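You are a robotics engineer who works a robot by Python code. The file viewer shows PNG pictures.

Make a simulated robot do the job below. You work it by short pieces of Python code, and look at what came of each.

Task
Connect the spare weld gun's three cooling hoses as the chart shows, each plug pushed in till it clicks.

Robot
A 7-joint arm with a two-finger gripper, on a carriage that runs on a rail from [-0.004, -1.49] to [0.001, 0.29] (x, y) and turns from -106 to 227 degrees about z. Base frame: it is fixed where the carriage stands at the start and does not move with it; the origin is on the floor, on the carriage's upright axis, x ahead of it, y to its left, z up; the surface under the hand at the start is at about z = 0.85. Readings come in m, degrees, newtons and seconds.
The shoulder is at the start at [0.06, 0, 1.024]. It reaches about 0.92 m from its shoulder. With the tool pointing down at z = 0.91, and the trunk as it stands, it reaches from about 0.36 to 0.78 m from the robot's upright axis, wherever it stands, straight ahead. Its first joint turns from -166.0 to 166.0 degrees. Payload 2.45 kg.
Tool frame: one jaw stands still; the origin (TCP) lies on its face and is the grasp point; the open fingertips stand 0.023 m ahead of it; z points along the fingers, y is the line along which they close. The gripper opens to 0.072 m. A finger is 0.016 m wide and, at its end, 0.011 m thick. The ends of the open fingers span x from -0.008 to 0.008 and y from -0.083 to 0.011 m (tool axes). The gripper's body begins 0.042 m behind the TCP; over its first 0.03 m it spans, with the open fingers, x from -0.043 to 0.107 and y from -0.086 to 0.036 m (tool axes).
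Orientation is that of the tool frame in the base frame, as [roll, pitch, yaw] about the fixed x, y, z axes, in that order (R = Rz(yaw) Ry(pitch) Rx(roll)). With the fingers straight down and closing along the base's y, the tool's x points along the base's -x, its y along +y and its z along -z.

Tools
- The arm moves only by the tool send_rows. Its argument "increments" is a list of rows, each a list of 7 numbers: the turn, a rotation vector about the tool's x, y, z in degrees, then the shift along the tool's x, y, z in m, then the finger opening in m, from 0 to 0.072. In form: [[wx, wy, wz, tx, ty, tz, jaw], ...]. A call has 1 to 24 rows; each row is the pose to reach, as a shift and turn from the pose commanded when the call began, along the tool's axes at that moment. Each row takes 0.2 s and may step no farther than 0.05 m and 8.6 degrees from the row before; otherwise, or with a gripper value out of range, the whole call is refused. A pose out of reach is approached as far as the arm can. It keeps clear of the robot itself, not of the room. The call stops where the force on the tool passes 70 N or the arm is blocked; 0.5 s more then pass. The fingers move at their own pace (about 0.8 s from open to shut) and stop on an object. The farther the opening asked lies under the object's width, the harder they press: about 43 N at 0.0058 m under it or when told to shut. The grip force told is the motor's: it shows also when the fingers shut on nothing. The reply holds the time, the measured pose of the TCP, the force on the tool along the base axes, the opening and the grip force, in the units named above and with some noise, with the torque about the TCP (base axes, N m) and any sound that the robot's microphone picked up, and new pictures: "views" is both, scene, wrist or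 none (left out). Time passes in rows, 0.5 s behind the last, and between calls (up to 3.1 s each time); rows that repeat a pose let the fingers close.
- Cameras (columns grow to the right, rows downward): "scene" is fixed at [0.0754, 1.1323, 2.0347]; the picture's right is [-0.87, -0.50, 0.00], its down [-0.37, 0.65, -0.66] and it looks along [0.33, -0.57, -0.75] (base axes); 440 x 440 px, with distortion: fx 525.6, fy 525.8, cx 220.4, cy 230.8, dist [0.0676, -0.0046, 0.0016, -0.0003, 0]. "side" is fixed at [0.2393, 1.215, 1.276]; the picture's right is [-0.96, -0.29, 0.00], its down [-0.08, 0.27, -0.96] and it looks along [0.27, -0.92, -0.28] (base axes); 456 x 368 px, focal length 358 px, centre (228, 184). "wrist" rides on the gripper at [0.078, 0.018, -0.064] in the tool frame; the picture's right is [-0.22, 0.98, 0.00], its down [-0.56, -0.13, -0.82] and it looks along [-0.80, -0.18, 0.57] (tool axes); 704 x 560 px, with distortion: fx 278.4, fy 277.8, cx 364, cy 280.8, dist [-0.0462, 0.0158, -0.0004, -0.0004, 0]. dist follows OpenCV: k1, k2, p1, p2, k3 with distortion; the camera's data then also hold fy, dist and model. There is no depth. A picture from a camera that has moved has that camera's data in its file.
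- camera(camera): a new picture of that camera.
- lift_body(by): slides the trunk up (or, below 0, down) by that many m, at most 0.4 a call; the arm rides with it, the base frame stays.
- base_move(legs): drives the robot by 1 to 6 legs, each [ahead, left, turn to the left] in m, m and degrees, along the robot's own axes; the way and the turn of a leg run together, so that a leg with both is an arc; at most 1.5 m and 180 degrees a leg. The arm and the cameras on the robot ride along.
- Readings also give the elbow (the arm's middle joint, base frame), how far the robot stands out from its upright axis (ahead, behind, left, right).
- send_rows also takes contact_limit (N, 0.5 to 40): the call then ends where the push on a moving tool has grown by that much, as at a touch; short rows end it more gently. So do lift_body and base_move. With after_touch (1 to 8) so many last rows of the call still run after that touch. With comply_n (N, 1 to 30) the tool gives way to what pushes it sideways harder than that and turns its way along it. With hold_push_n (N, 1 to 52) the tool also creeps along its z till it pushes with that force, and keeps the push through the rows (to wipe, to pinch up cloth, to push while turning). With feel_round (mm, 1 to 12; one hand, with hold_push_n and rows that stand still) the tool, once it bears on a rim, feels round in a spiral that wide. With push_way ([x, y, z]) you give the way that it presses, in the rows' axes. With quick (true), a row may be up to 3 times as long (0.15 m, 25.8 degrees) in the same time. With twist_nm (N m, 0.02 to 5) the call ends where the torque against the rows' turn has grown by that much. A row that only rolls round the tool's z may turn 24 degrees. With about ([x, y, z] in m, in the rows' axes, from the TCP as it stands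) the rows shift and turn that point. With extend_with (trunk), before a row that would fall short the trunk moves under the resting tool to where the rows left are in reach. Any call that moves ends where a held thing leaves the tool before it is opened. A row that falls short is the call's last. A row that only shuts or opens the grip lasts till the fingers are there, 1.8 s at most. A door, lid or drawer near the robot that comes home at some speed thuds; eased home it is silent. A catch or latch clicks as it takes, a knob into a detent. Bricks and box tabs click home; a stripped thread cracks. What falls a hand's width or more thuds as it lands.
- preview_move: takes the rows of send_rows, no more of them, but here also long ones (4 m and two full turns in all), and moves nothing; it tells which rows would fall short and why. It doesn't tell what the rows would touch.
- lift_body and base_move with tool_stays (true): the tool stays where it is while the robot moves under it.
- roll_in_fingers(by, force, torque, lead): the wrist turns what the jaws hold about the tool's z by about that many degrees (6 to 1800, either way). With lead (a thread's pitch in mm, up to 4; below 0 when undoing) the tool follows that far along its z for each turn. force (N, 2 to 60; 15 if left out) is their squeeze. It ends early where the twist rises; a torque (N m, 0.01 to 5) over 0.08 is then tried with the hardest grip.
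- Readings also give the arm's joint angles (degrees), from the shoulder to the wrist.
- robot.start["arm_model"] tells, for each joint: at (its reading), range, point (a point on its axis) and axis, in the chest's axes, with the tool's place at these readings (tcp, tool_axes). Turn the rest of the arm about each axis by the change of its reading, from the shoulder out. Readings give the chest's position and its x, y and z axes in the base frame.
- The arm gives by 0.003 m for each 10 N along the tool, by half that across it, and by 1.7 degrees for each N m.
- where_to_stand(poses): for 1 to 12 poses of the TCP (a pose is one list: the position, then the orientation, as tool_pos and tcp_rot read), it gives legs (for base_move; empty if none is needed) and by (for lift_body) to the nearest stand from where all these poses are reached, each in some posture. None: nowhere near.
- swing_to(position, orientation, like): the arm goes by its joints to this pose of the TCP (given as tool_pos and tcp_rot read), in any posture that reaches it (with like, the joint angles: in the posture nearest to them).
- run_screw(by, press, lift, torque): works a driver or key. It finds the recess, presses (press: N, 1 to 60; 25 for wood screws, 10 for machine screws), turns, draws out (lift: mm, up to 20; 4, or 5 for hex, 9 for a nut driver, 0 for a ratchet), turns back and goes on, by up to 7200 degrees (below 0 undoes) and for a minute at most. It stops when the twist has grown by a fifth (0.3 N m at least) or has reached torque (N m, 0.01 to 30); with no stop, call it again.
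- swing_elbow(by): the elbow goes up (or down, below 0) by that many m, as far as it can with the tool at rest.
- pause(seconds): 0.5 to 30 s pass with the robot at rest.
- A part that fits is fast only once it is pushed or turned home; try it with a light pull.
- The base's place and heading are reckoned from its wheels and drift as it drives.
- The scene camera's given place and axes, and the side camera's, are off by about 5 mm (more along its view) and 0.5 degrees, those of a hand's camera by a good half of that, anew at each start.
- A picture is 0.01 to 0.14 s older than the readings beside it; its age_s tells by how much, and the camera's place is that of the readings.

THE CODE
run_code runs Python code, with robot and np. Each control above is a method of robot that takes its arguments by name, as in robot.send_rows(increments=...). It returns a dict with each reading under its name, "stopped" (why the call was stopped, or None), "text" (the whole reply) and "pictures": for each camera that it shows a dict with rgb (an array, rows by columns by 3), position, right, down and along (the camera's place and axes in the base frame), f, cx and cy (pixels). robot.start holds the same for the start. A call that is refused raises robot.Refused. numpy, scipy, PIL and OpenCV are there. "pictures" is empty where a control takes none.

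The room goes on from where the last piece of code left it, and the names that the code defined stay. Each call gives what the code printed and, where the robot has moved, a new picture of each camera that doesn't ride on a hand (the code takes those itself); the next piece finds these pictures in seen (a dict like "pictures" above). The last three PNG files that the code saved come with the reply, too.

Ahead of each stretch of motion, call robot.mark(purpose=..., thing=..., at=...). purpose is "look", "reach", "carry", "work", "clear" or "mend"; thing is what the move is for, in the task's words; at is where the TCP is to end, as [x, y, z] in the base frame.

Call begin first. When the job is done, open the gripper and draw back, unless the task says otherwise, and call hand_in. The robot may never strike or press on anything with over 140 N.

Request:
begin()

```text
The code runs in /workdir/runs/start0.
t: 0.0
tool_pos: [0.3474, -0.0929, 1.3419]
tcp_rot: [-180.0, -0.1, -179.9]
ft_force: [-0.1, 0.7, -0.3]
torque: [0.01, 0.04, 0.0]
grip_width: 0.072
grasp_force: 0.1
joint angles: [-41.7, -11.6, -46.1, 87.5, -52.4, 125.1, -49.3]
elbow: [0.0349, -0.0563, 1.4284]
trunk travel left (down, up): [-0.507, 0.083]
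robot x, y, heading: [0.0025, -0.002, -0.1]
stands out: [0.411, 0.228, 0.5, 1.701]
chest position: [0.0008, 0.0001, 1.0246]
chest axes: [[1.0, 0.0, 0.0], [0.0, 1.0, 0.0], [0.0, 0.0, 1.0]]
at 0 s; pictures: scene, side
```

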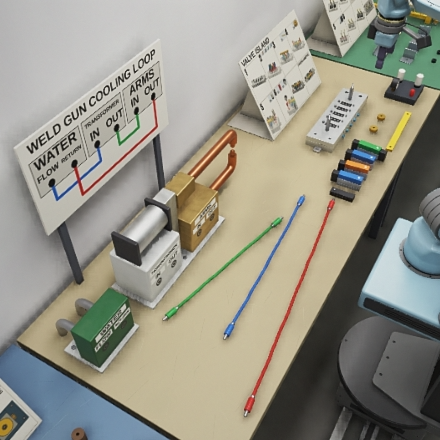

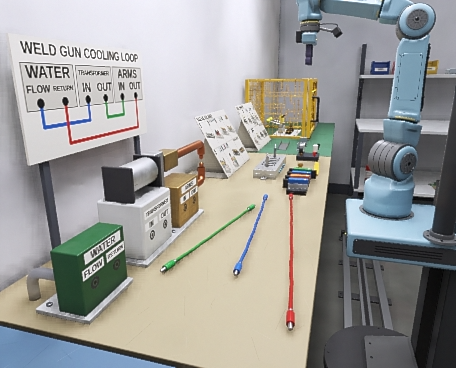

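```python
from PIL import Image
import cv2, json
print(robot.start.keys())
print(robot.start['text'])
print(robot.start['arm_model'])
for k,p in robot.start['pictures'].items():
    print(k,{a:b for a,b in p.items() if a!='rgb'})
    im=Image.fromarray(p['rgb']); im.resize((im.width*3,im.height*3),Image.LANCZOS).save(k+'_big.png')
r=robot.camera(camera='wrist')
print(r['text']); 
p=r['pictures']['wrist']; print({a:b for a,b in p.items() if a!='rgb'})
Image.fromarray(p['rgb']).save('w0.png')
```

```text
dict_keys(['stopped', 'text', 't', 'tool_pos', 'tcp_rot', 'ft_force', 'torque', 'grip_width', 'grasp_force', 'joint angles', 'elbow', 'trunk travel left (down, up)', 'robot x, y, heading', 'stands out', 'chest position', 'chest axes', 'pictures', 'arm_model'])
t: 0.0
tool_pos: [0.3474, -0.0929, 1.3419]
tcp_rot: [-180.0, -0.1, -179.9]
ft_force: [-0.1, 0.7, -0.3]
torque: [0.01, 0.04, 0.0]
grip_width: 0.072
grasp_force: 0.1
joint angles: [-41.7, -11.6, -46.1, 87.5, -52.4, 125.1, -49.3]
elbow: [0.0349, -0.0563, 1.4284]
trunk travel left (down, up): [-0.507, 0.083]
robot x, y, heading: [0.0025, -0.002, -0.1]
stands out: [0.411, 0.228, 0.5, 1.701]
chest position: [0.0008, 0.0001, 1.0246]
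chest axes: [[1.0, 0.0, 0.0], [0.0, 1.0, 0.0], [0.0, 0.0, 1.0]]
{'at': [-41.68, -11.63, -46.09, 87.53, -52.42, 125.14, -49.3], 'range': [[-164.0, 164.0], [-84.0, 118.0], [-147.0, 147.0], [2.0, 147.0], [-164.0, 164.0], [-164.0, 164.0], [-172.0, 172.0]], 'point': [[0.06, 0.0, -0.1684], [0.06, 0.0, 0.0], [0.0417, -0.0163, 0.1193], [0.0367, -0.0577, 0.4029], [0.1308, -0.0722, 0.459], [0.3466, -0.0925, 0.4991], [0.3466, -0.0925, 0.4291]], 'axis': [[0.0, 0.0, -1.0], [-0.665, 0.7469, 0.0], [-0.1505, -0.134, 0.9795], [0.0658, 0.9872, 0.1452], [0.979, -0.092, 0.1818], [0.6568, 0.5647, -0.4998], [0.0004, 0.0002, -1.0]], 'slides': [False, False, False, False, False, False, False], 'tcp': [0.3467, -0.0924, 0.3175], 'tool_axes': [[-1.0, 0.0002, -0.0004], [0.0002, 1.0, 0.0002], [0.0004, 0.0002, -1.0]]}
scene {'position': array([0.0754, 1.1323, 2.0347]), 'right': array([-0.8668, -0.4987,  0.    ]), 'down': array([-0.3744,  0.6508, -0.6605]), 'along': array([ 0.3294, -0.5725, -0.7508]), 'f': 525.6, 'cx': 220.4, 'cy': 230.8, 'fy': 525.8, 'dist': array([ 0.0676, -0.0046,  0.0016, -0.0003,  0.    ]), 'model': 'radial', 'age_s': 0.032}
wrist {'position': array([ 0.2684, -0.0749,  1.4057]), 'right': array([ 0.217 ,  0.9762, -0.001 ]), 'down': array([ 0.5588, -0.1234,  0.82  ]), 'along': array([ 0.8004, -0.1785, -0.5723]), 'f': 278.4, 'cx': 364.0, 'cy': 280.8, 'fy': 277.8, 'dist': array([-0.0462,  0.0158, -0.0004, -0.0004,  0.    ]), 'model': 'radial', 'age_s': 0.056}
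side {'position': array([0.2393, 1.215 , 1.276 ]), 'right': array([-0.9584, -0.2854,  0.    ]), 'down': array([-0.0804,  0.2701, -0.9595]), 'along': array([ 0.2738, -0.9195, -0.2819]), 'f': 358.2, 'cx': 228.0, 'cy': 184.0, 'age_s': 0.037}
taken
{'position': array([ 0.2684, -0.0749,  1.4057]), 'right': array([ 0.217 ,  0.9762, -0.001 ]), 'down': array([ 0.5588, -0.1234,  0.82  ]), 'along': array([ 0.8004, -0.1785, -0.5723]), 'f': 278.4, 'cx': 364.0, 'cy': 280.8, 'fy': 277.8, 'dist': array([-0.0462,  0.0158, -0.0004, -0.0004,  0.    ]), 'model': 'radial', 'age_s': 0.056}
at 0 s; pictures: scene_big.png, side_big.png, w0.png
```

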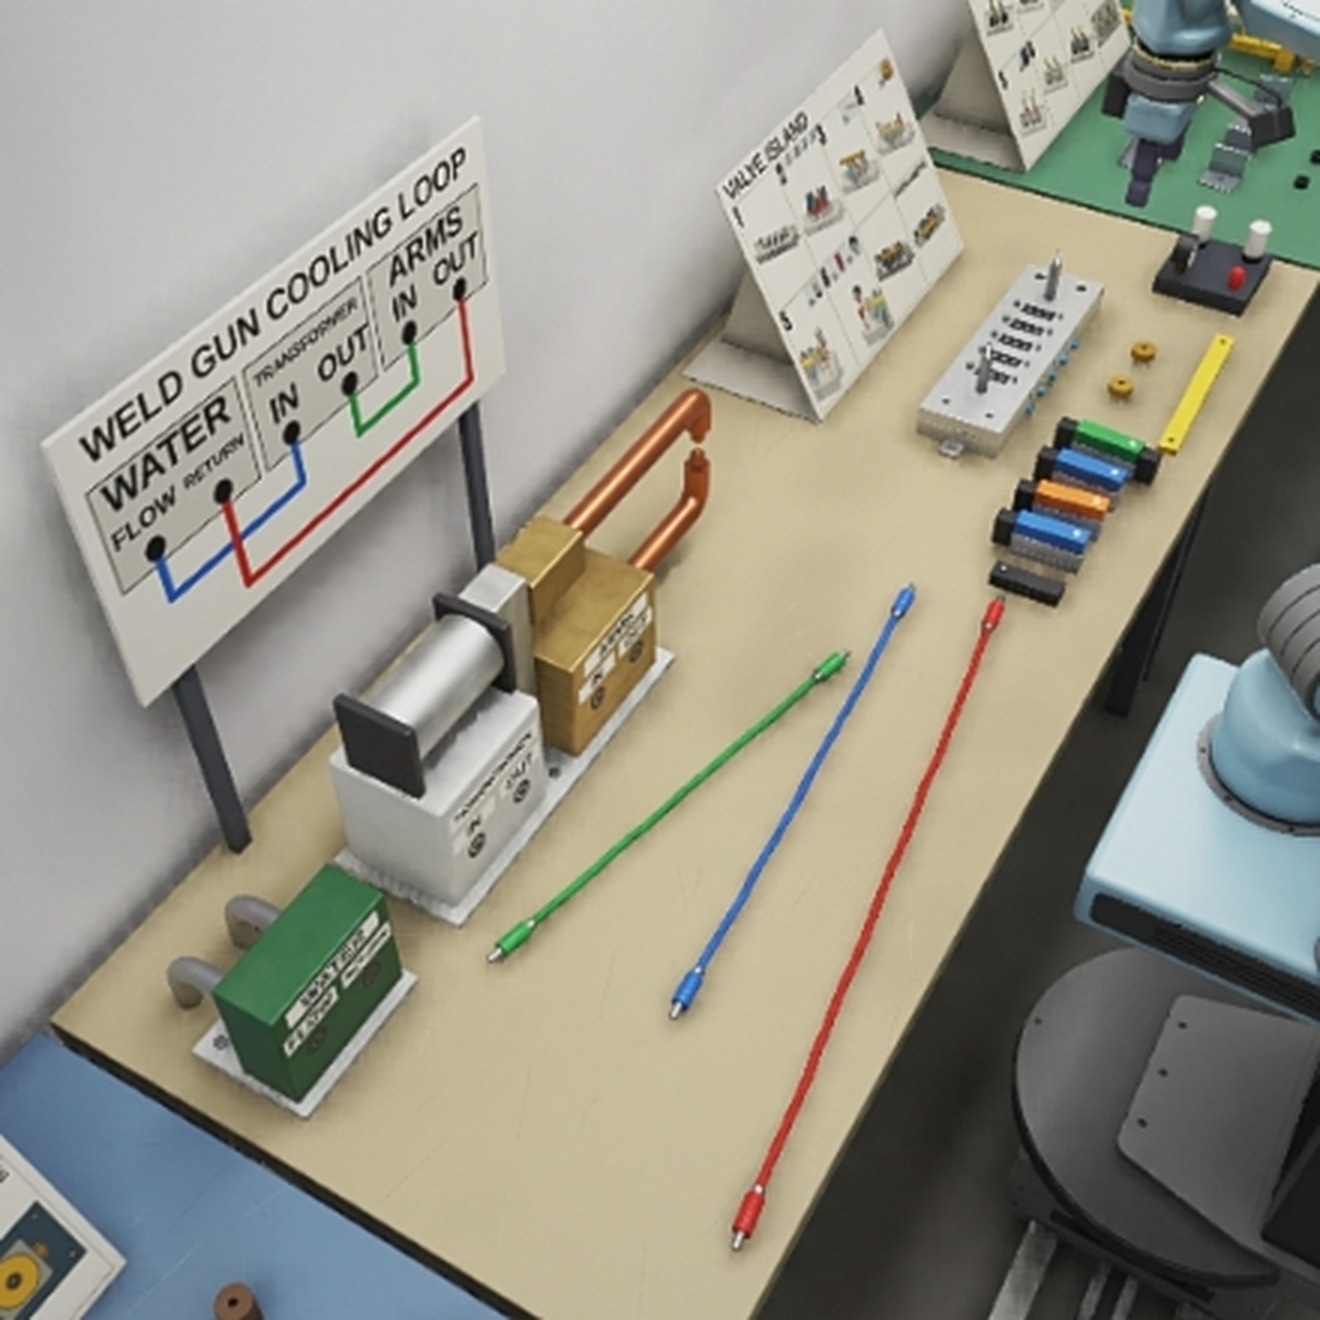

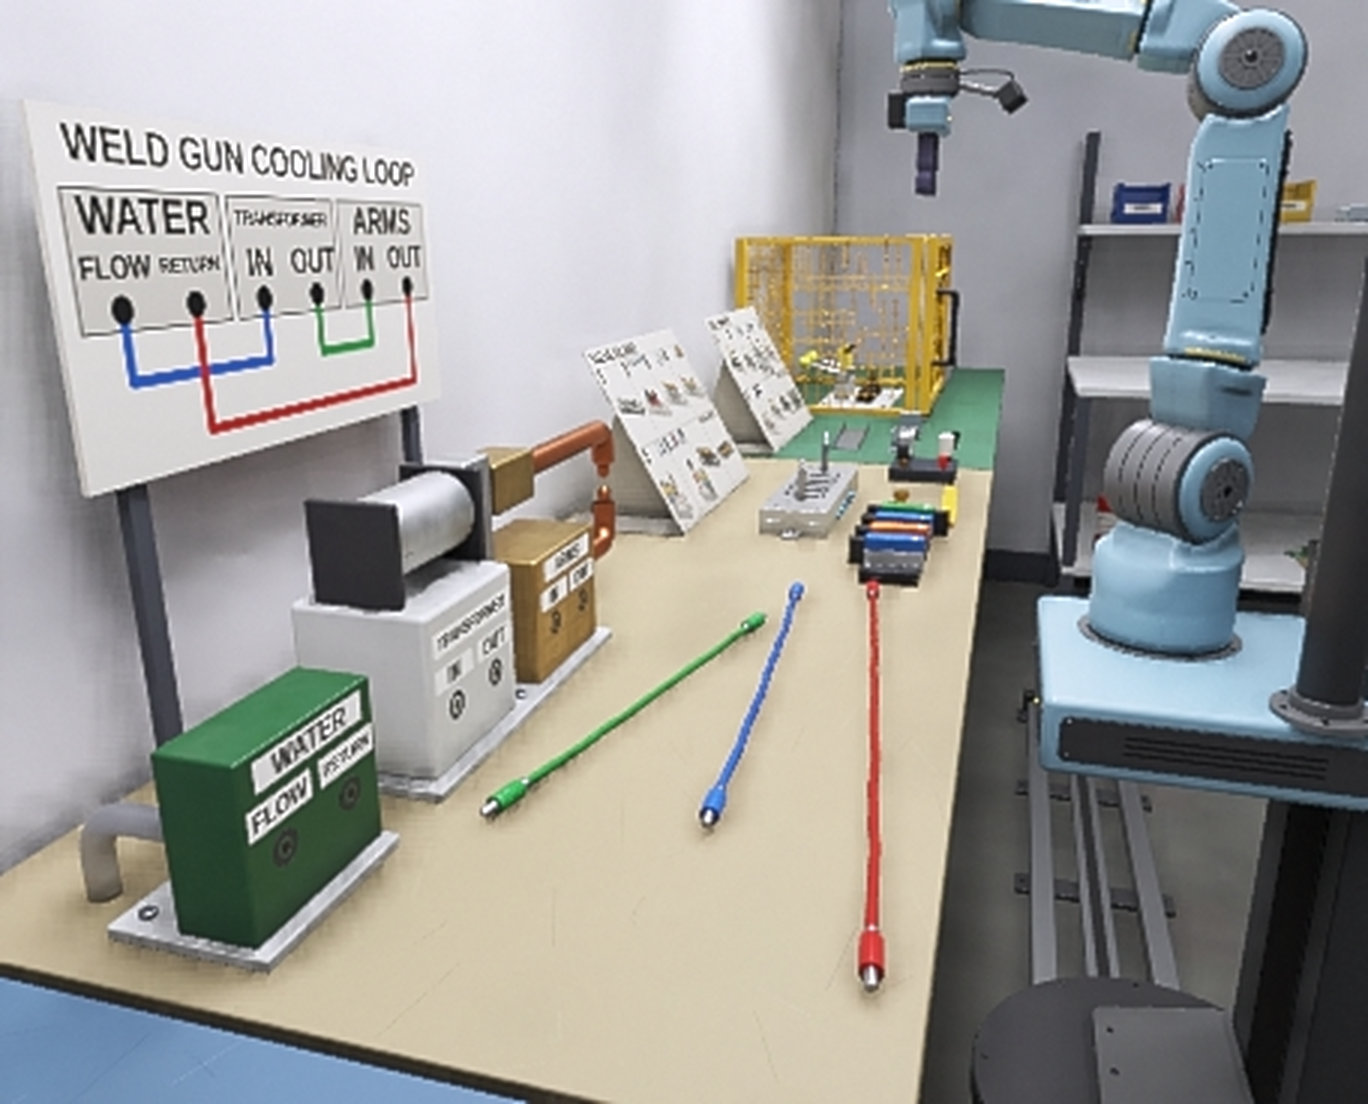

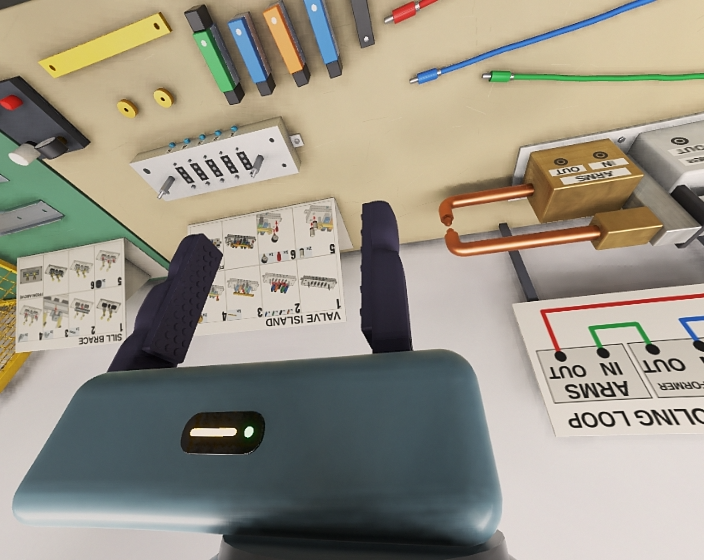

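```python
from scipy.spatial.transform import Rotation as Rot
from scipy.optimize import least_squares
from PIL import ImageDraw
np.set_printoptions(precision=4,suppress=True,linewidth=150)
def Kd(p):
    K=np.array([[p['f'],0,p['cx']],[0,p.get('fy',p['f']),p['cy']],[0,0,1.]])
    return K,np.array(p.get('dist',np.zeros(5)),float)
def Rc(p):
    M=np.array([p['right'],p['down'],p['along']],float)
    u,s,vt=np.linalg.svd(M); return u@vt
def ray(p,uv):
    K,d=Kd(p)
    n=cv2.undistortPointsIter(np.array([[uv]],float),K,d,None,None,(3,50,1e-10))[0,0]
    v=Rc(p).T@np.array([n[0],n[1],1.]); return np.array(p['position'],float),v/np.linalg.norm(v)
def proj(p,X):
    K,d=Kd(p); X=np.atleast_2d(np.array(X,float))
    Xc=(X-p['position'])@Rc(p).T
    uv=cv2.projectPoints(Xc,np.zeros(3),np.zeros(3),K,d)[0][:,0]
    return uv if len(uv)>1 else uv[0]
def onz(p,uv,z):
    o,v=ray(p,uv); return o+v*(z-o[2])/v[2]
def tri(obs):
    A=np.zeros((3,3));b=np.zeros(3)
    for p,uv in obs:
        o,v=ray(p,uv); M=np.eye(3)-np.outer(v,v); A+=M;b+=M@o
    X=np.linalg.solve(A,b)
    return X,[np.round(proj(p,X)-uv,1) for p,uv in obs]
def avgpic(cam,n=8):
    ps=[robot.camera(camera=cam)['pictures'][cam] for i in range(n)]
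    p=dict(ps[-1]); p['rgb']=np.mean([q['rgb'].astype(float) for q in ps],0).round().astype(np.uint8); return p
def crop(p,x0,y0,x1,y1,s,name=None,pts=None,step=10):
    im=Image.fromarray(p['rgb']).crop((x0,y0,x1,y1)).resize(((x1-x0)*s,(y1-y0)*s),Image.BICUBIC)
    d=ImageDraw.Draw(im)
    for x in range((x0//step+1)*step,x1,step):
        X=(x-x0+.5)*s; d.line([X,0,X,8],fill=(255,0,255)); d.text((X+2,8),str(x),fill=(255,0,255))
    for y in range((y0//step+1)*step,y1,step):
        Y=(y-y0+.5)*s; d.line([0,Y,8,Y],fill=(255,0,255)); d.text((10,Y-5),str(y),fill=(255,0,255))
    if pts is not None:
        for u,v in np.atleast_2d(pts):
            X=(u-x0+.5)*s;Y=(v-y0+.5)*s; d.ellipse([X-2,Y-2,X+2,Y+2],fill=(0,255,255))
    if name: im.save(name)
    return im
S0=avgpic('scene'); D0=avgpic('side'); W0=avgpic('wrist')
crop(S0,55,170,245,380,6,'a.png'); crop(D0,30,160,220,330,6,'b.png'); crop(W0,370,0,704,200,4,'c.png',step=20)
print(robot.camera(camera='scene').keys())
```

```text
dict_keys(['stopped', 'text', 'taken', 'pictures'])
at 0 s; pictures: a.png, b.png, c.png
```

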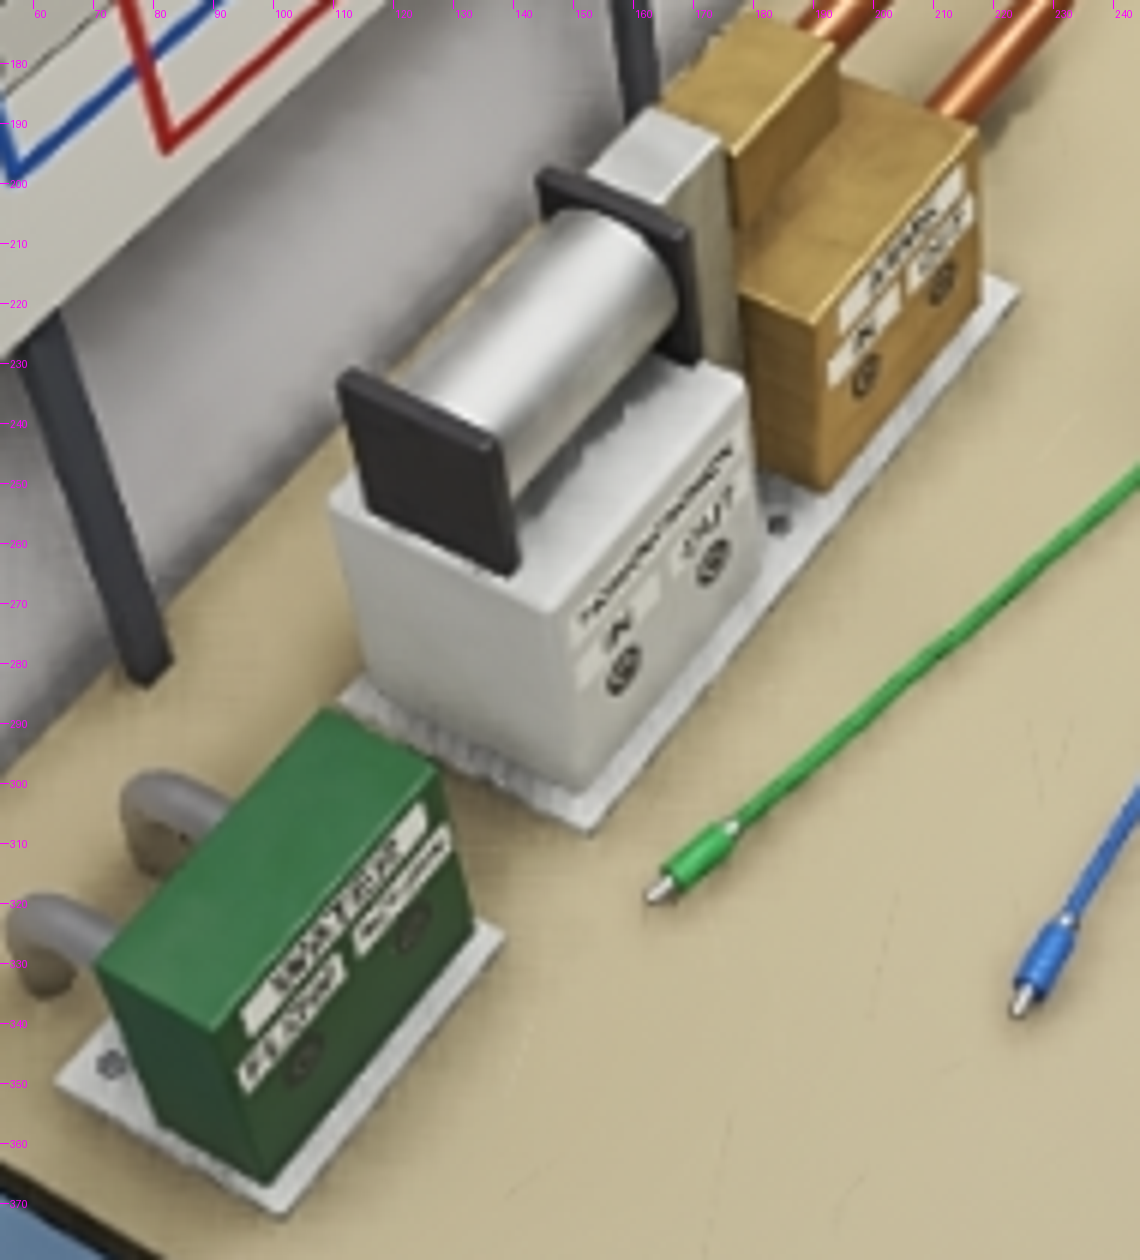

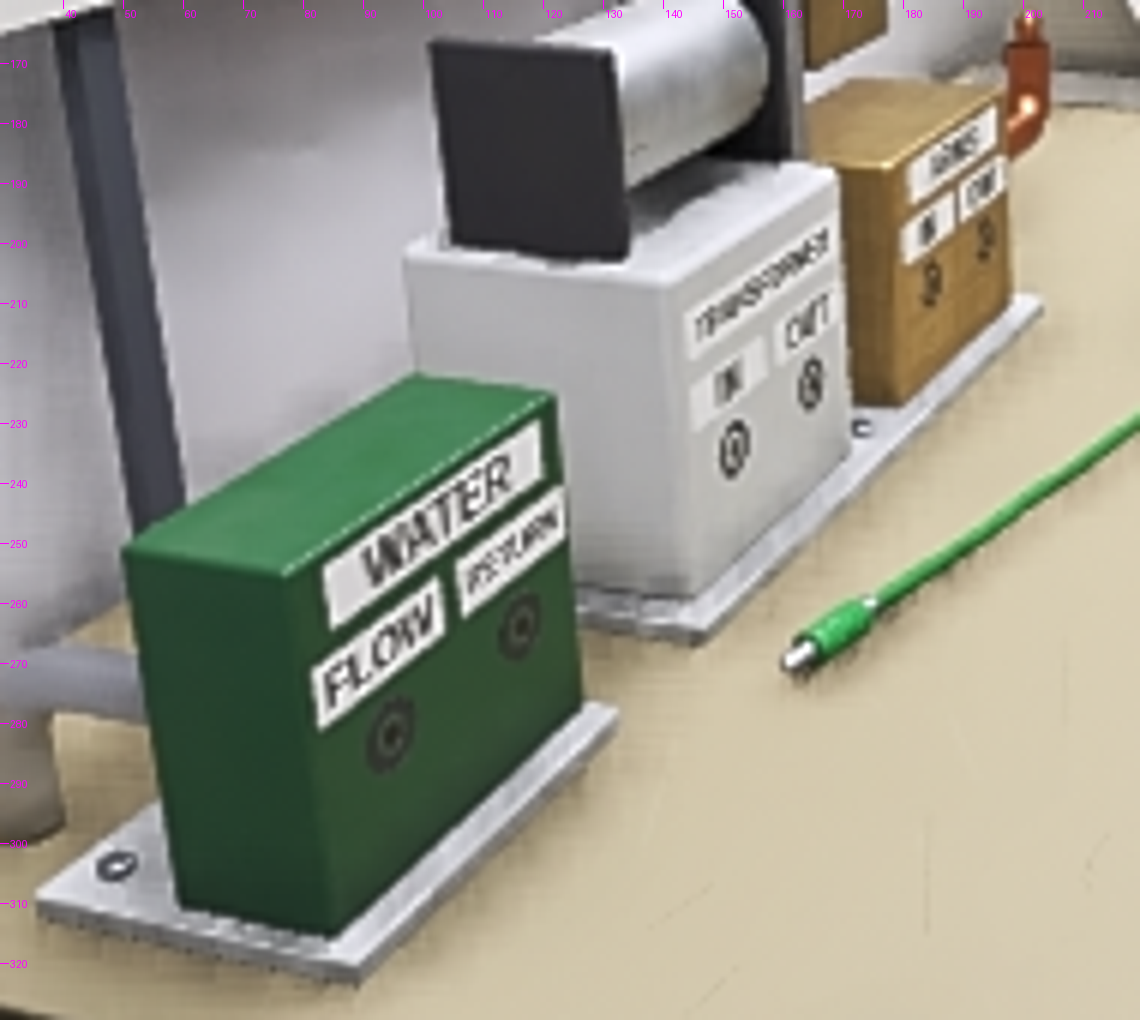

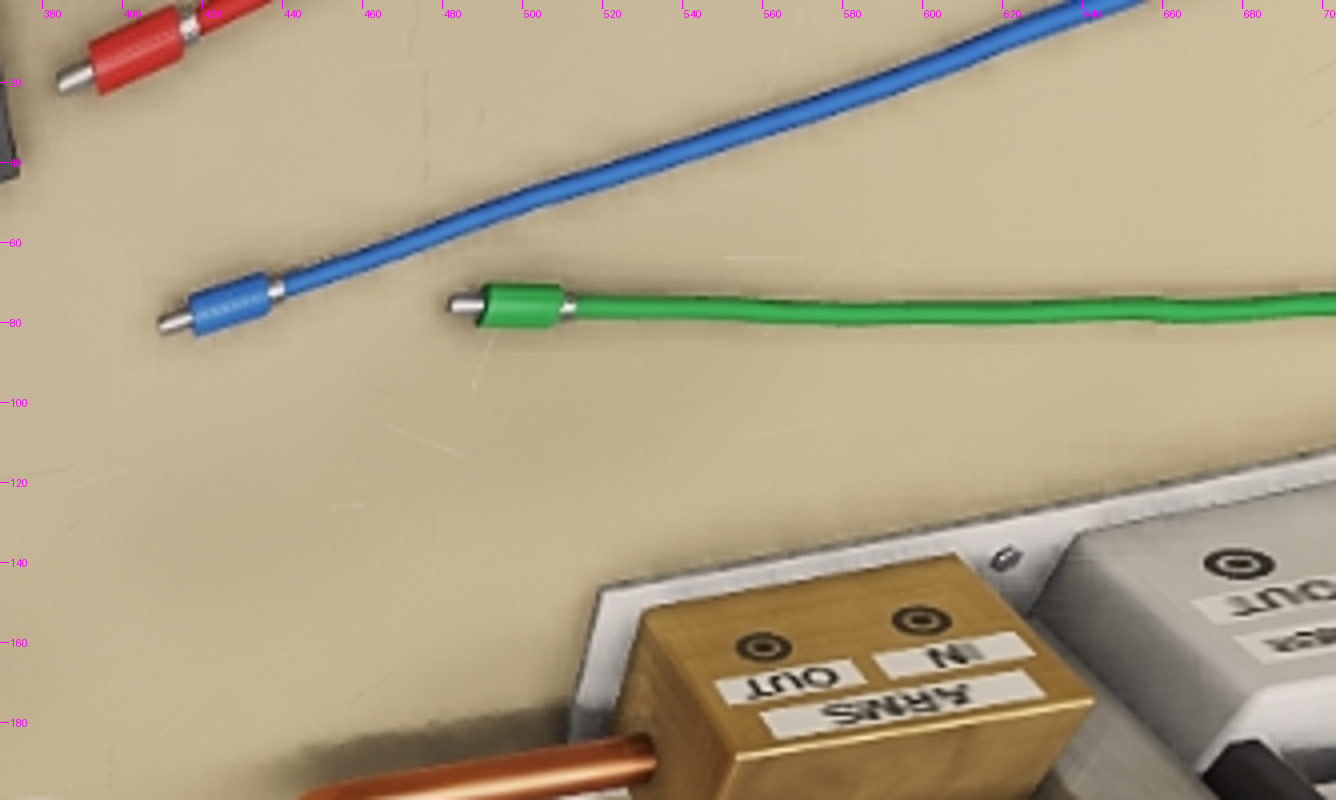

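```python
def cv(x0,y0,s): return lambda X,Y: np.array([x0+X/s-.5,y0+Y/s-.5])
a=cv(55,170,6);b=cv(30,160,6);c=cv(370,0,4)
obs={'FLOW':[(S0,a(303,1061)),(D0,b(390,735))],
'RET':[(S0,a(413,925)),(D0,b(519,626))],
'TIN':[(S0,a(623,669)),(D0,b(733,448))],
'TOUT':[(S0,a(712,561)),(D0,b(810,383)),(W0,c(1239,563))],
'AIN':[(S0,a(864,376)),(D0,b(931,284)),(W0,c(921,620))],
'AOUT':[(S0,a(941,282)),(D0,b(986,240)),(W0,c(763,646))],
'gunplate_near':[(S0,a(590,828)),(D0,b(706,632))],
'gunplate_far':[(S0,a(1020,290)),(D0,b(1042,300)),(W0,c(600,590))],
'wplate1':[(S0,a(283,1212)),(D0,b(356,968))],
'wplate2':[(S0,a(504,932)),(D0,b(618,708))],
'wtop1':[(S0,a(212,1028)),(D0,b(287,574))],
'wtop2':[(S0,a(437,762)),(D0,b(553,395))],
'ttop1':[(S0,a(548,610)),(D0,b(668,284))],
'ttop2':[(S0,a(743,378)),(D0,b(835,172))],
'atop1':[(S0,a(815,320)),(D0,b(884,166)),(W0,c(1093,699))],
'atop2':[(S0,a(975,128)),(D0,b(1000,88)),(W0,c(736,757))],
'gtipL':[(S0,a(648,900)),(D0,b(788,666))],
}
P={}
for k,o in obs.items():
    X,e=tri(o);P[k]=X;print(k,X,e)
crop(S0,250,180,350,250,10,'a.png'); crop(D0,225,180,315,230,10,'b.png')
i1=crop(S0,210,310,280,430,8); i2=crop(D0,220,250,310,340,8)
im=Image.new('RGB',(i1.width+i2.width,960));im.paste(i1,(0,0));im.paste(i2,(i1.width,0));im.save('c.png')
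```

```text
FLOW [0.6241 0.7363 0.9248] [array([-3.3, -0.2]), array([4.5, 0.2])]
RET [0.6258 0.6654 0.923 ] [array([-3.5, -0.4]), array([4.4, 0.4])]
TIN [0.6258 0.5172 0.9221] [array([-3.5, -0.7]), array([3.9, 0.5])]
TOUT [0.637  0.4339 0.9113] [array([-3.8, -3.7]), array([2.6, 1.9]), array([ 3.4, -4.2])]
AIN [0.6361 0.3039 0.9114] [array([-3.6, -3.8]), array([2.3, 1.7]), array([ 2.5, -4.1])]
AOUT [0.6352 0.2335 0.9115] [array([-3.5, -3.7]), array([2.2, 1.5]), array([ 1.9, -4. ])]
gunplate_near [0.6159 0.5646 0.8682] [array([-3.3, -0.7]), array([3.9, 0.5])]
gunplate_far [0.6258 0.1739 0.857 ] [array([-3.8, -3.9]), array([2.6, 1.7]), array([ 1.8, -3.7])]
wplate1 [0.6149 0.7736 0.8723] [array([-3.2, -0.2]), array([4.6, 0.1])]
wplate2 [0.6157 0.6273 0.872 ] [array([-3.4, -0.6]), array([4.2, 0.4])]
wtop1 [0.6277 0.7666 0.993 ] [array([-3.2, -0. ]), array([4.5, 0.2])]
wtop2 [0.6298 0.6293 0.99  ] [array([-3.5, -0.4]), array([4.2, 0.5])]
ttop1 [0.6287 0.553  1.0031] [array([-3.4, -0.6]), array([3.8, 0.5])]
ttop2 [0.6298 0.4075 1.003 ] [array([-3.6, -0.9]), array([3.7, 0.6])]
atop1 [0.6392 0.3404 0.9825] [array([-4.4, -3.6]), array([3.1, 1.6]), array([ 2.6, -3.9])]
atop2 [0.6387 0.1957 0.983 ] [array([-4. , -3.8]), array([2.7, 1.5]), array([ 1.9, -3.9])]
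gtipL [0.5724 0.583  0.8708] [array([-3.3, -0.8]), array([3.9, 0.6])]
at 0 s; pictures: a.png, b.png, c.png
```

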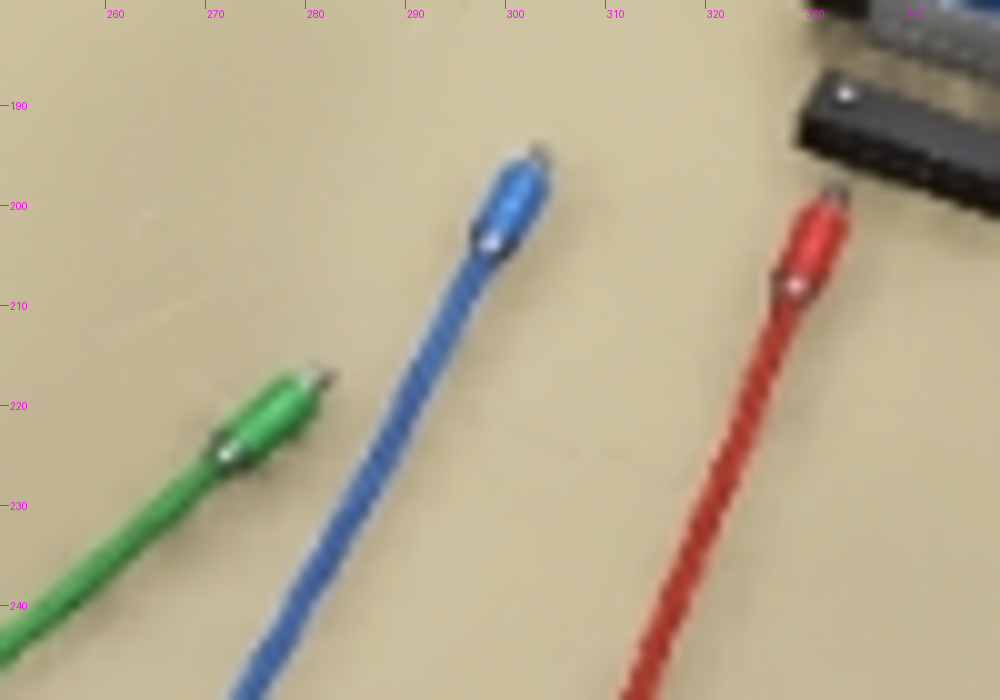

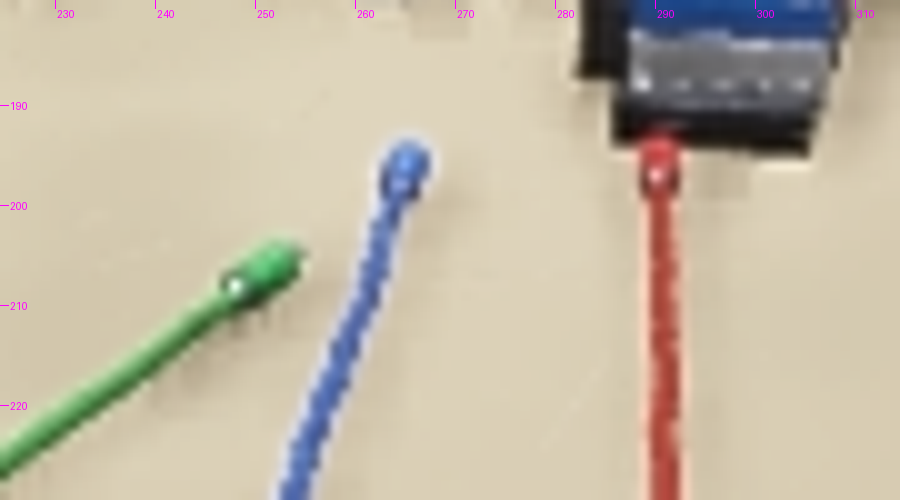

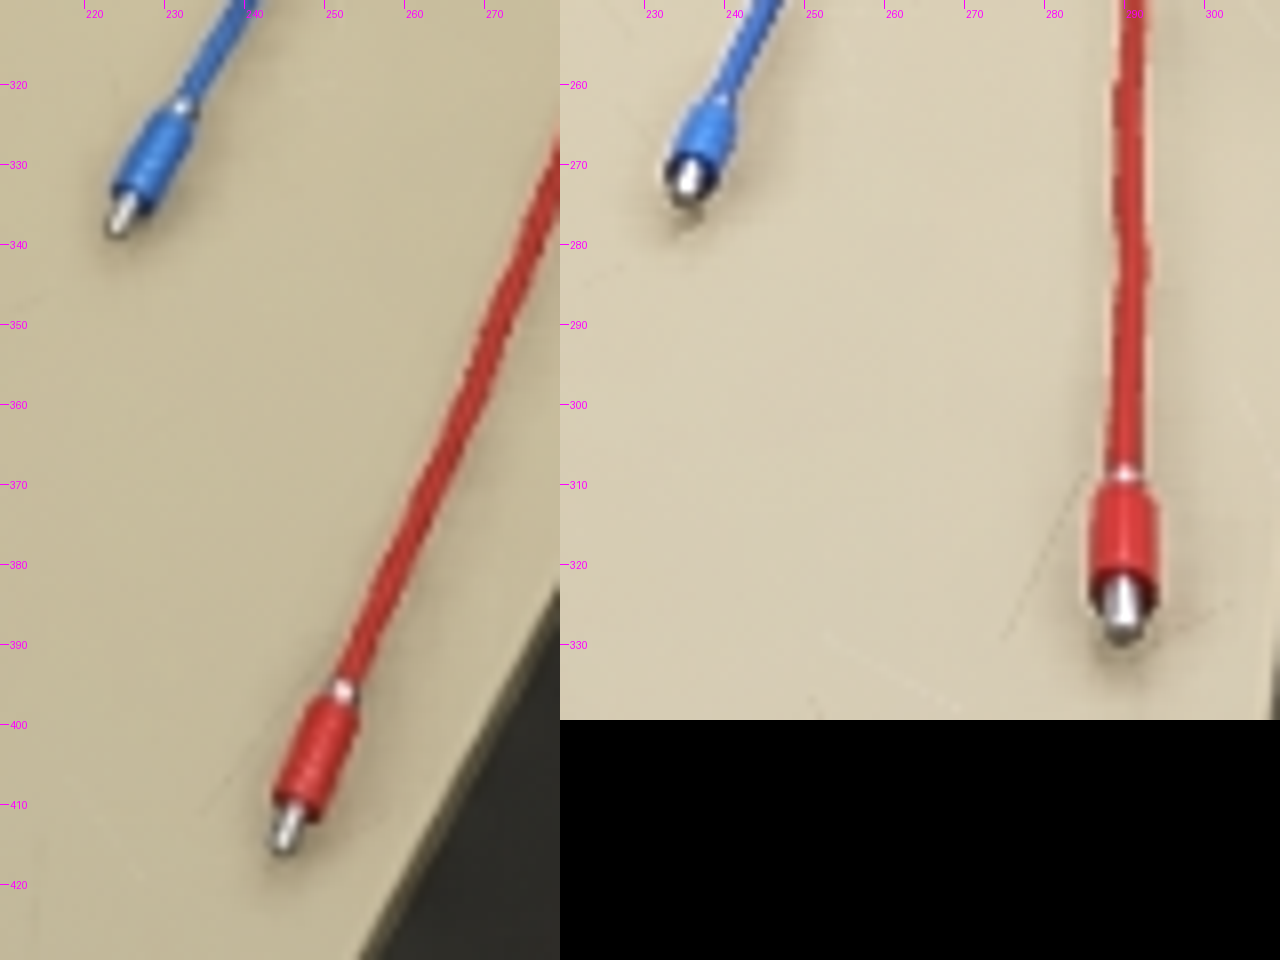

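```python
def Rm(rpy): return Rot.from_euler('xyz',rpy,degrees=True).as_matrix()
R0=Rm(robot.start['tcp_rot']); p0=np.array(robot.start['tool_pos'])
tp=np.array([[0,0,0],[.008,.011,.023],[-.008,.011,.023],[.008,0,.023],[-.008,0,.023],[.008,-.083,.023],[-.008,-.083,.023],[.078,.018,-.064],[.107,.036,-.042],[-.043,.036,-.042],[-.043,-.086,-.042],[.107,.036,-.072],[-.043,.036,-.072]])
W=p0+tp@R0.T
crop(D0,285,0,355,75,14,'a.png',proj(D0,W)); crop(S0,355,0,440,85,12,'b.png',proj(S0,W)); crop(W0,0,170,520,560,2,'c.png',proj(W0,W[:7]),step=20)
print(proj(D0,W),proj(S0,W))
```

```text
[[307.5837  58.5002]
 [309.3288  65.507 ]
 [304.5026  65.5634]
 [309.5708  65.6172]
 [304.7837  65.6727]
 [311.2753  66.3932]
 [306.7639  66.4428]
 [332.9471  36.8426]
 [341.7777  43.3607]
 [294.1907  44.6712]
 [298.0345  47.6319]
 [342.6108  33.1949]
 [294.6519  34.8696]] [[372.5552  51.7951]
 [372.0752  63.277 ]
 [365.8613  61.6018]
 [373.5834  61.1622]
 [367.3907  59.5038]
 [384.5529  45.7849]
 [378.5148  44.2467]
 [409.086   38.1718]
 [416.5841  53.904 ]
 [353.9949  37.982 ]
 [371.491   15.956 ]
 [420.4876  41.5536]
 [356.5351  25.8513]]
at 0 s; pictures: a.png, b.png, c.png
```

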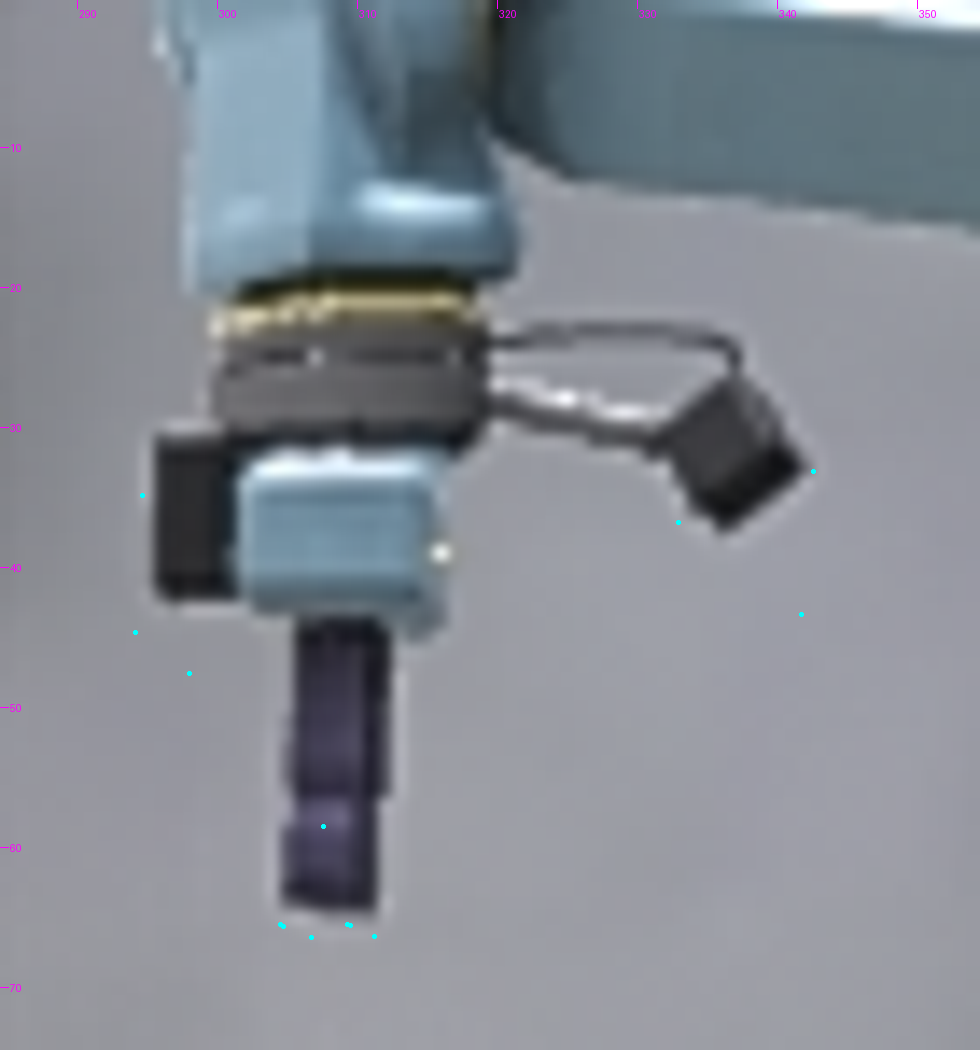

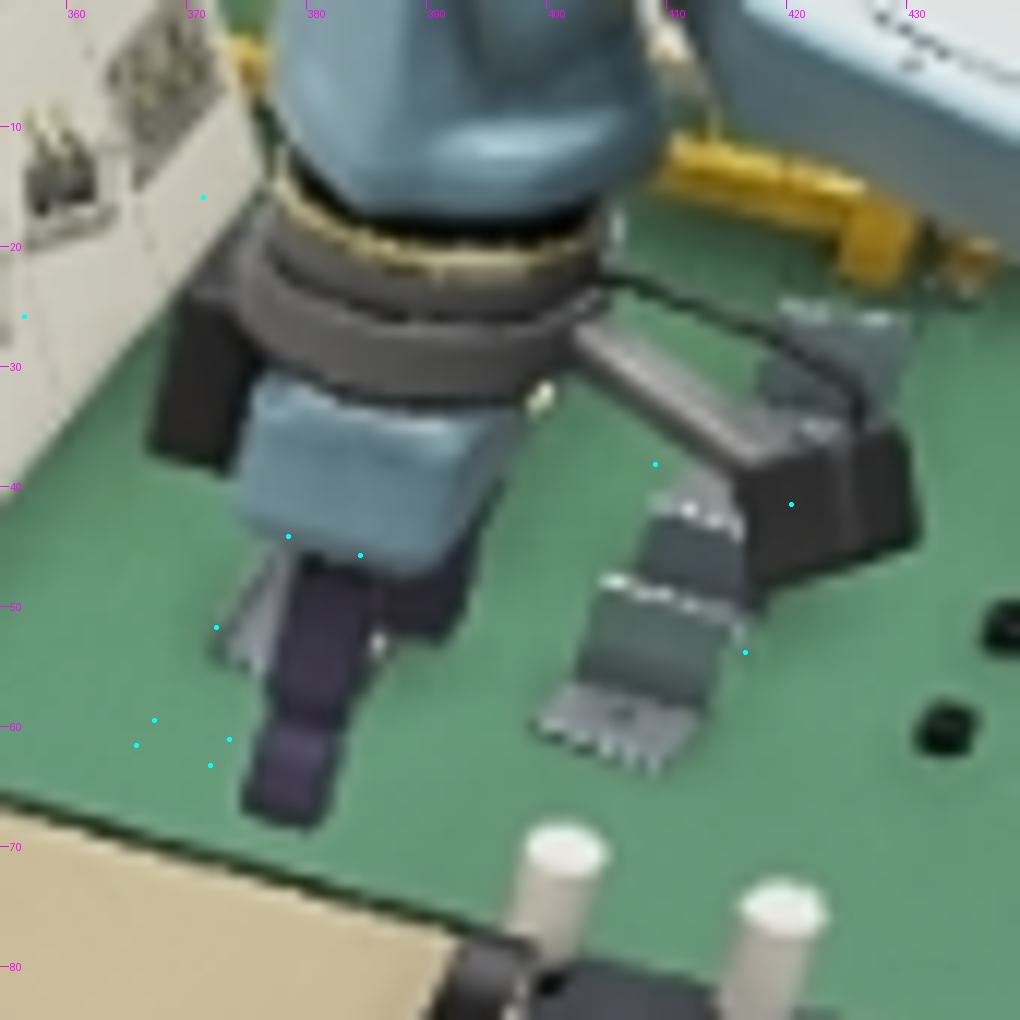

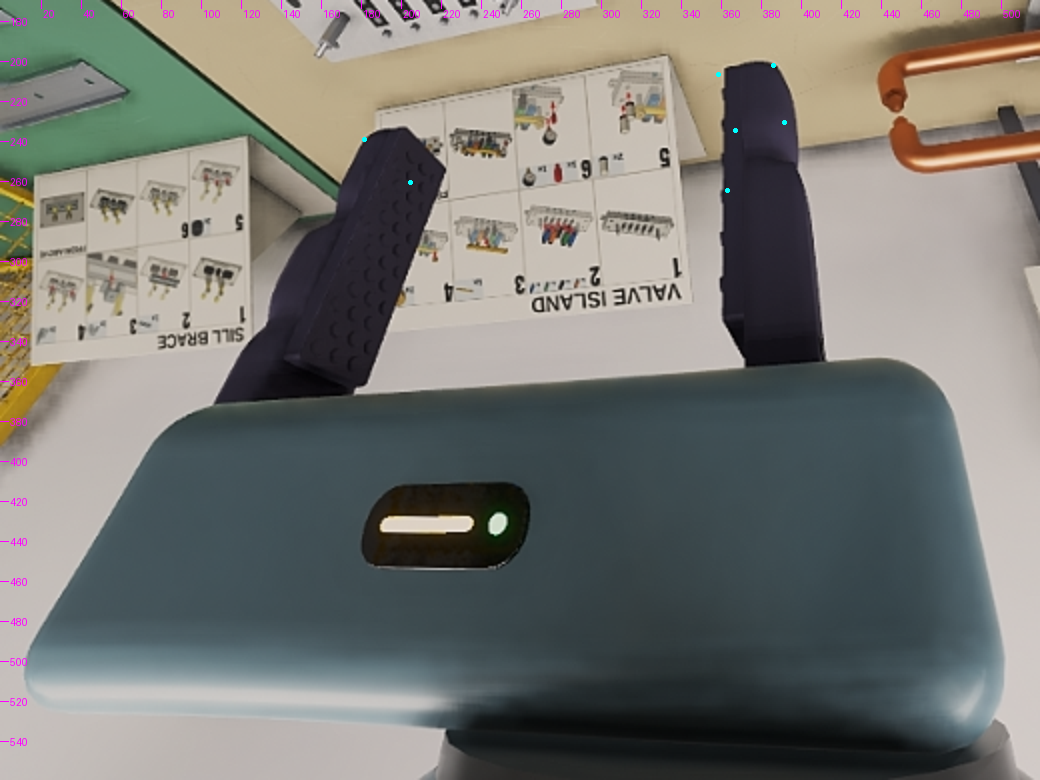

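```python
a2=cv(250,180,10);b2=cv(225,180,10);a3=cv(210,310,8);b3=lambda X,Y: cv(220,250,8)(X-560,Y)
obs.update({
'gR_c':[(S0,a2(268,413)),(D0,b2(270,266)),(W0,c(523,305))],
'gR_t':[(S0,a2(330,375)),(W0,c(449,304))],
'bR_c':[(S0,a2(512,204)),(D0,b2(404,169)),(W0,c(230,304))],
'bR_t':[(S0,a2(541,152)),(W0,c(160,325))],
'rR_c':[(S0,a2(812,245)),(D0,b2(659,160)),(W0,c(138,50))],
'rR_t':[(S0,a2(837,192)),(W0,c(58,85))],
'gL_c':[(S0,a(697,857)),(D0,b(838,628))],
'bL_c':[(S0,a(1045,958)),(D0,b3(700,152))],
'bL_t':[(S0,a(1017,1012)),(D0,b3(684,194))],
'rL_c':[(S0,a3(316,757)),(D0,b3(1124,551))],
'rL_t':[(S0,a3(283,846)),(D0,b3(1122,630))],
})
ftS=cv(355,0,12)(281,820); ftD=cv(285,0,14)(325,906)
ftW=p0+R0@np.array([0,.008,.023])
def adj(p,x):
    q=dict(p); dR=Rot.from_rotvec(np.radians(x[3:6])).as_matrix()
    q['position']=np.array(p['position'])+x[:3]
    for k in('right','down','along'): q[k]=dR@np.array(p[k])
    return q
names=list(obs); cams=[S0,D0,W0]
def ci(p): return [i for i,q in enumerate(cams) if q is p][0]
flat=['gR_c','gR_t','bR_c','bR_t','rR_c','rR_t','gL_c','gtipL','bL_c','bL_t','rL_c','rL_t']
socks=['FLOW','RET','TIN','TOUT','AIN','AOUT']
def res(x):
    cs=[adj(p,x[6*i:6*i+6]) for i,p in enumerate(cams)]
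    X=x[20:].reshape(-1,3); r=[]
    for k,Xk in zip(names,X):
        for p,uv in obs[k]: r+=list((proj(cs[ci(p)],Xk)-uv)/.4)
        if k in flat: r.append((Xk[2]-x[18])/.001)
        if k in socks: r.append((Xk[2]-x[19])/.001)
    r+=list((proj(cs[0],ftW)-ftS)/.7)+list((proj(cs[1],ftW)-ftD)/.7)
    for i,s in enumerate([1,1,.55]):
        r+=list(x[6*i:6*i+3]/(.005*s))+list(x[6*i+3:6*i+6]/(.5*s))
    return np.array(r)
x0=np.r_[np.zeros(18),.858,.91,np.ravel([tri(obs[k])[0] for k in names])]
sol=least_squares(res,x0,x_scale='jac'); x=sol.x
print(sol.cost,x[:18].reshape(3,6),x[18:20])
P=dict(zip(names,x[20:].reshape(-1,3)))
for k in names: print(k,P[k])
xS,xD=x[:6].copy(),x[6:12].copy()
Sa,Da=adj(S0,xS),adj(D0,xD)
for cn,tn in [('gL_c','gtipL'),('gR_c','gR_t'),('bL_c','bL_t'),('bR_c','bR_t'),('rL_c','rL_t'),('rR_c','rR_t')]:
    d=P[tn]-P[cn]; print(cn,np.linalg.norm(d),np.degrees(np.arctan2(d[1],d[0])))
def topview(p,z,name=None,x0=.2,x1=.75,y0=-.05,y1=.85,s=1300):
    ys=np.arange(y1,y0,-1/s); xs=np.arange(x1,x0,-1/s)
    Y,X=np.meshgrid(ys,xs); uv=proj(p,np.c_[X.ravel(),Y.ravel(),np.full(X.size,z)]).reshape(*X.shape,2).astype(np.float32)
    im=Image.fromarray(cv2.remap(p['rgb'],uv[...,0],uv[...,1],cv2.INTER_CUBIC)); d=ImageDraw.Draw(im)
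    for g in np.arange(-.5,1,.05):
        if x0<g<x1: d.line([0,(x1-g)*s,im.width,(x1-g)*s],fill=(90,90,90)); d.text((2,(x1-g)*s),'x%.2f'%g,fill=(255,0,255))
        if y0<g<y1: d.line([(y1-g)*s,0,(y1-g)*s,im.height],fill=(90,90,90)); d.text(((y1-g)*s+2,2),'y%.2f'%g,fill=(255,0,255))
    if name: im.save(name)
    return im
topview(Sa,x[18],'a.png')
```

```text
18.826815483100596 [[ 0.0056  0.0007 -0.0006 -0.3435 -0.4191  0.6118]
 [-0.0014  0.0004  0.0016  0.2786  0.0221  0.1572]
 [-0.0002 -0.0004  0.0011  0.0362 -0.0989  0.038 ]] [0.8601 0.912 ]
FLOW [0.6445 0.7261 0.9123]
RET [0.6455 0.6549 0.912 ]
TIN [0.6455 0.5049 0.9121]
TOUT [0.6458 0.435  0.912 ]
AIN [0.6459 0.3046 0.9118]
AOUT [0.6455 0.234  0.9117]
gunplate_near [0.6359 0.5521 0.856 ]
gunplate_far [0.6364 0.1738 0.8561]
wplate1 [0.636  0.7632 0.8568]
wplate2 [0.6359 0.6155 0.8593]
wtop1 [0.6463 0.7584 0.9841]
wtop2 [0.6481 0.6197 0.9823]
ttop1 [0.6469 0.5428 0.9962]
ttop2 [0.6487 0.3954 0.9962]
atop1 [0.6483 0.3417 0.9834]
atop2 [0.6493 0.1962 0.983 ]
gtipL [0.5906 0.5717 0.8599]
gR_c [0.4906 0.1104 0.8614]
gR_t [0.4849 0.081  0.8592]
bR_c [ 0.4658 -0.0103  0.8602]
bR_t [ 0.4677 -0.0395  0.8596]
rR_c [ 0.3773 -0.0399  0.861 ]
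rR_t [ 0.3808 -0.0696  0.8597]
gL_c [0.5843 0.5425 0.8604]
bL_c [0.4286 0.5104 0.859 ]
bL_t [0.4257 0.5383 0.8601]
rL_c [0.2897 0.6567 0.86  ]
rL_t [0.2863 0.6839 0.8602]
gL_c 0.029854157122055306 77.82677044519103
gR_c 0.030097573669947295 -101.02262227770483
bL_c 0.028034350330501234 95.93048665493845
bR_c 0.029285892593519738 -86.16261705678194
rL_c 0.027498791874199915 97.2415243816733
rR_c 0.029922995151692614 -83.25134893752953
at 0 s; pictures: a.png
```

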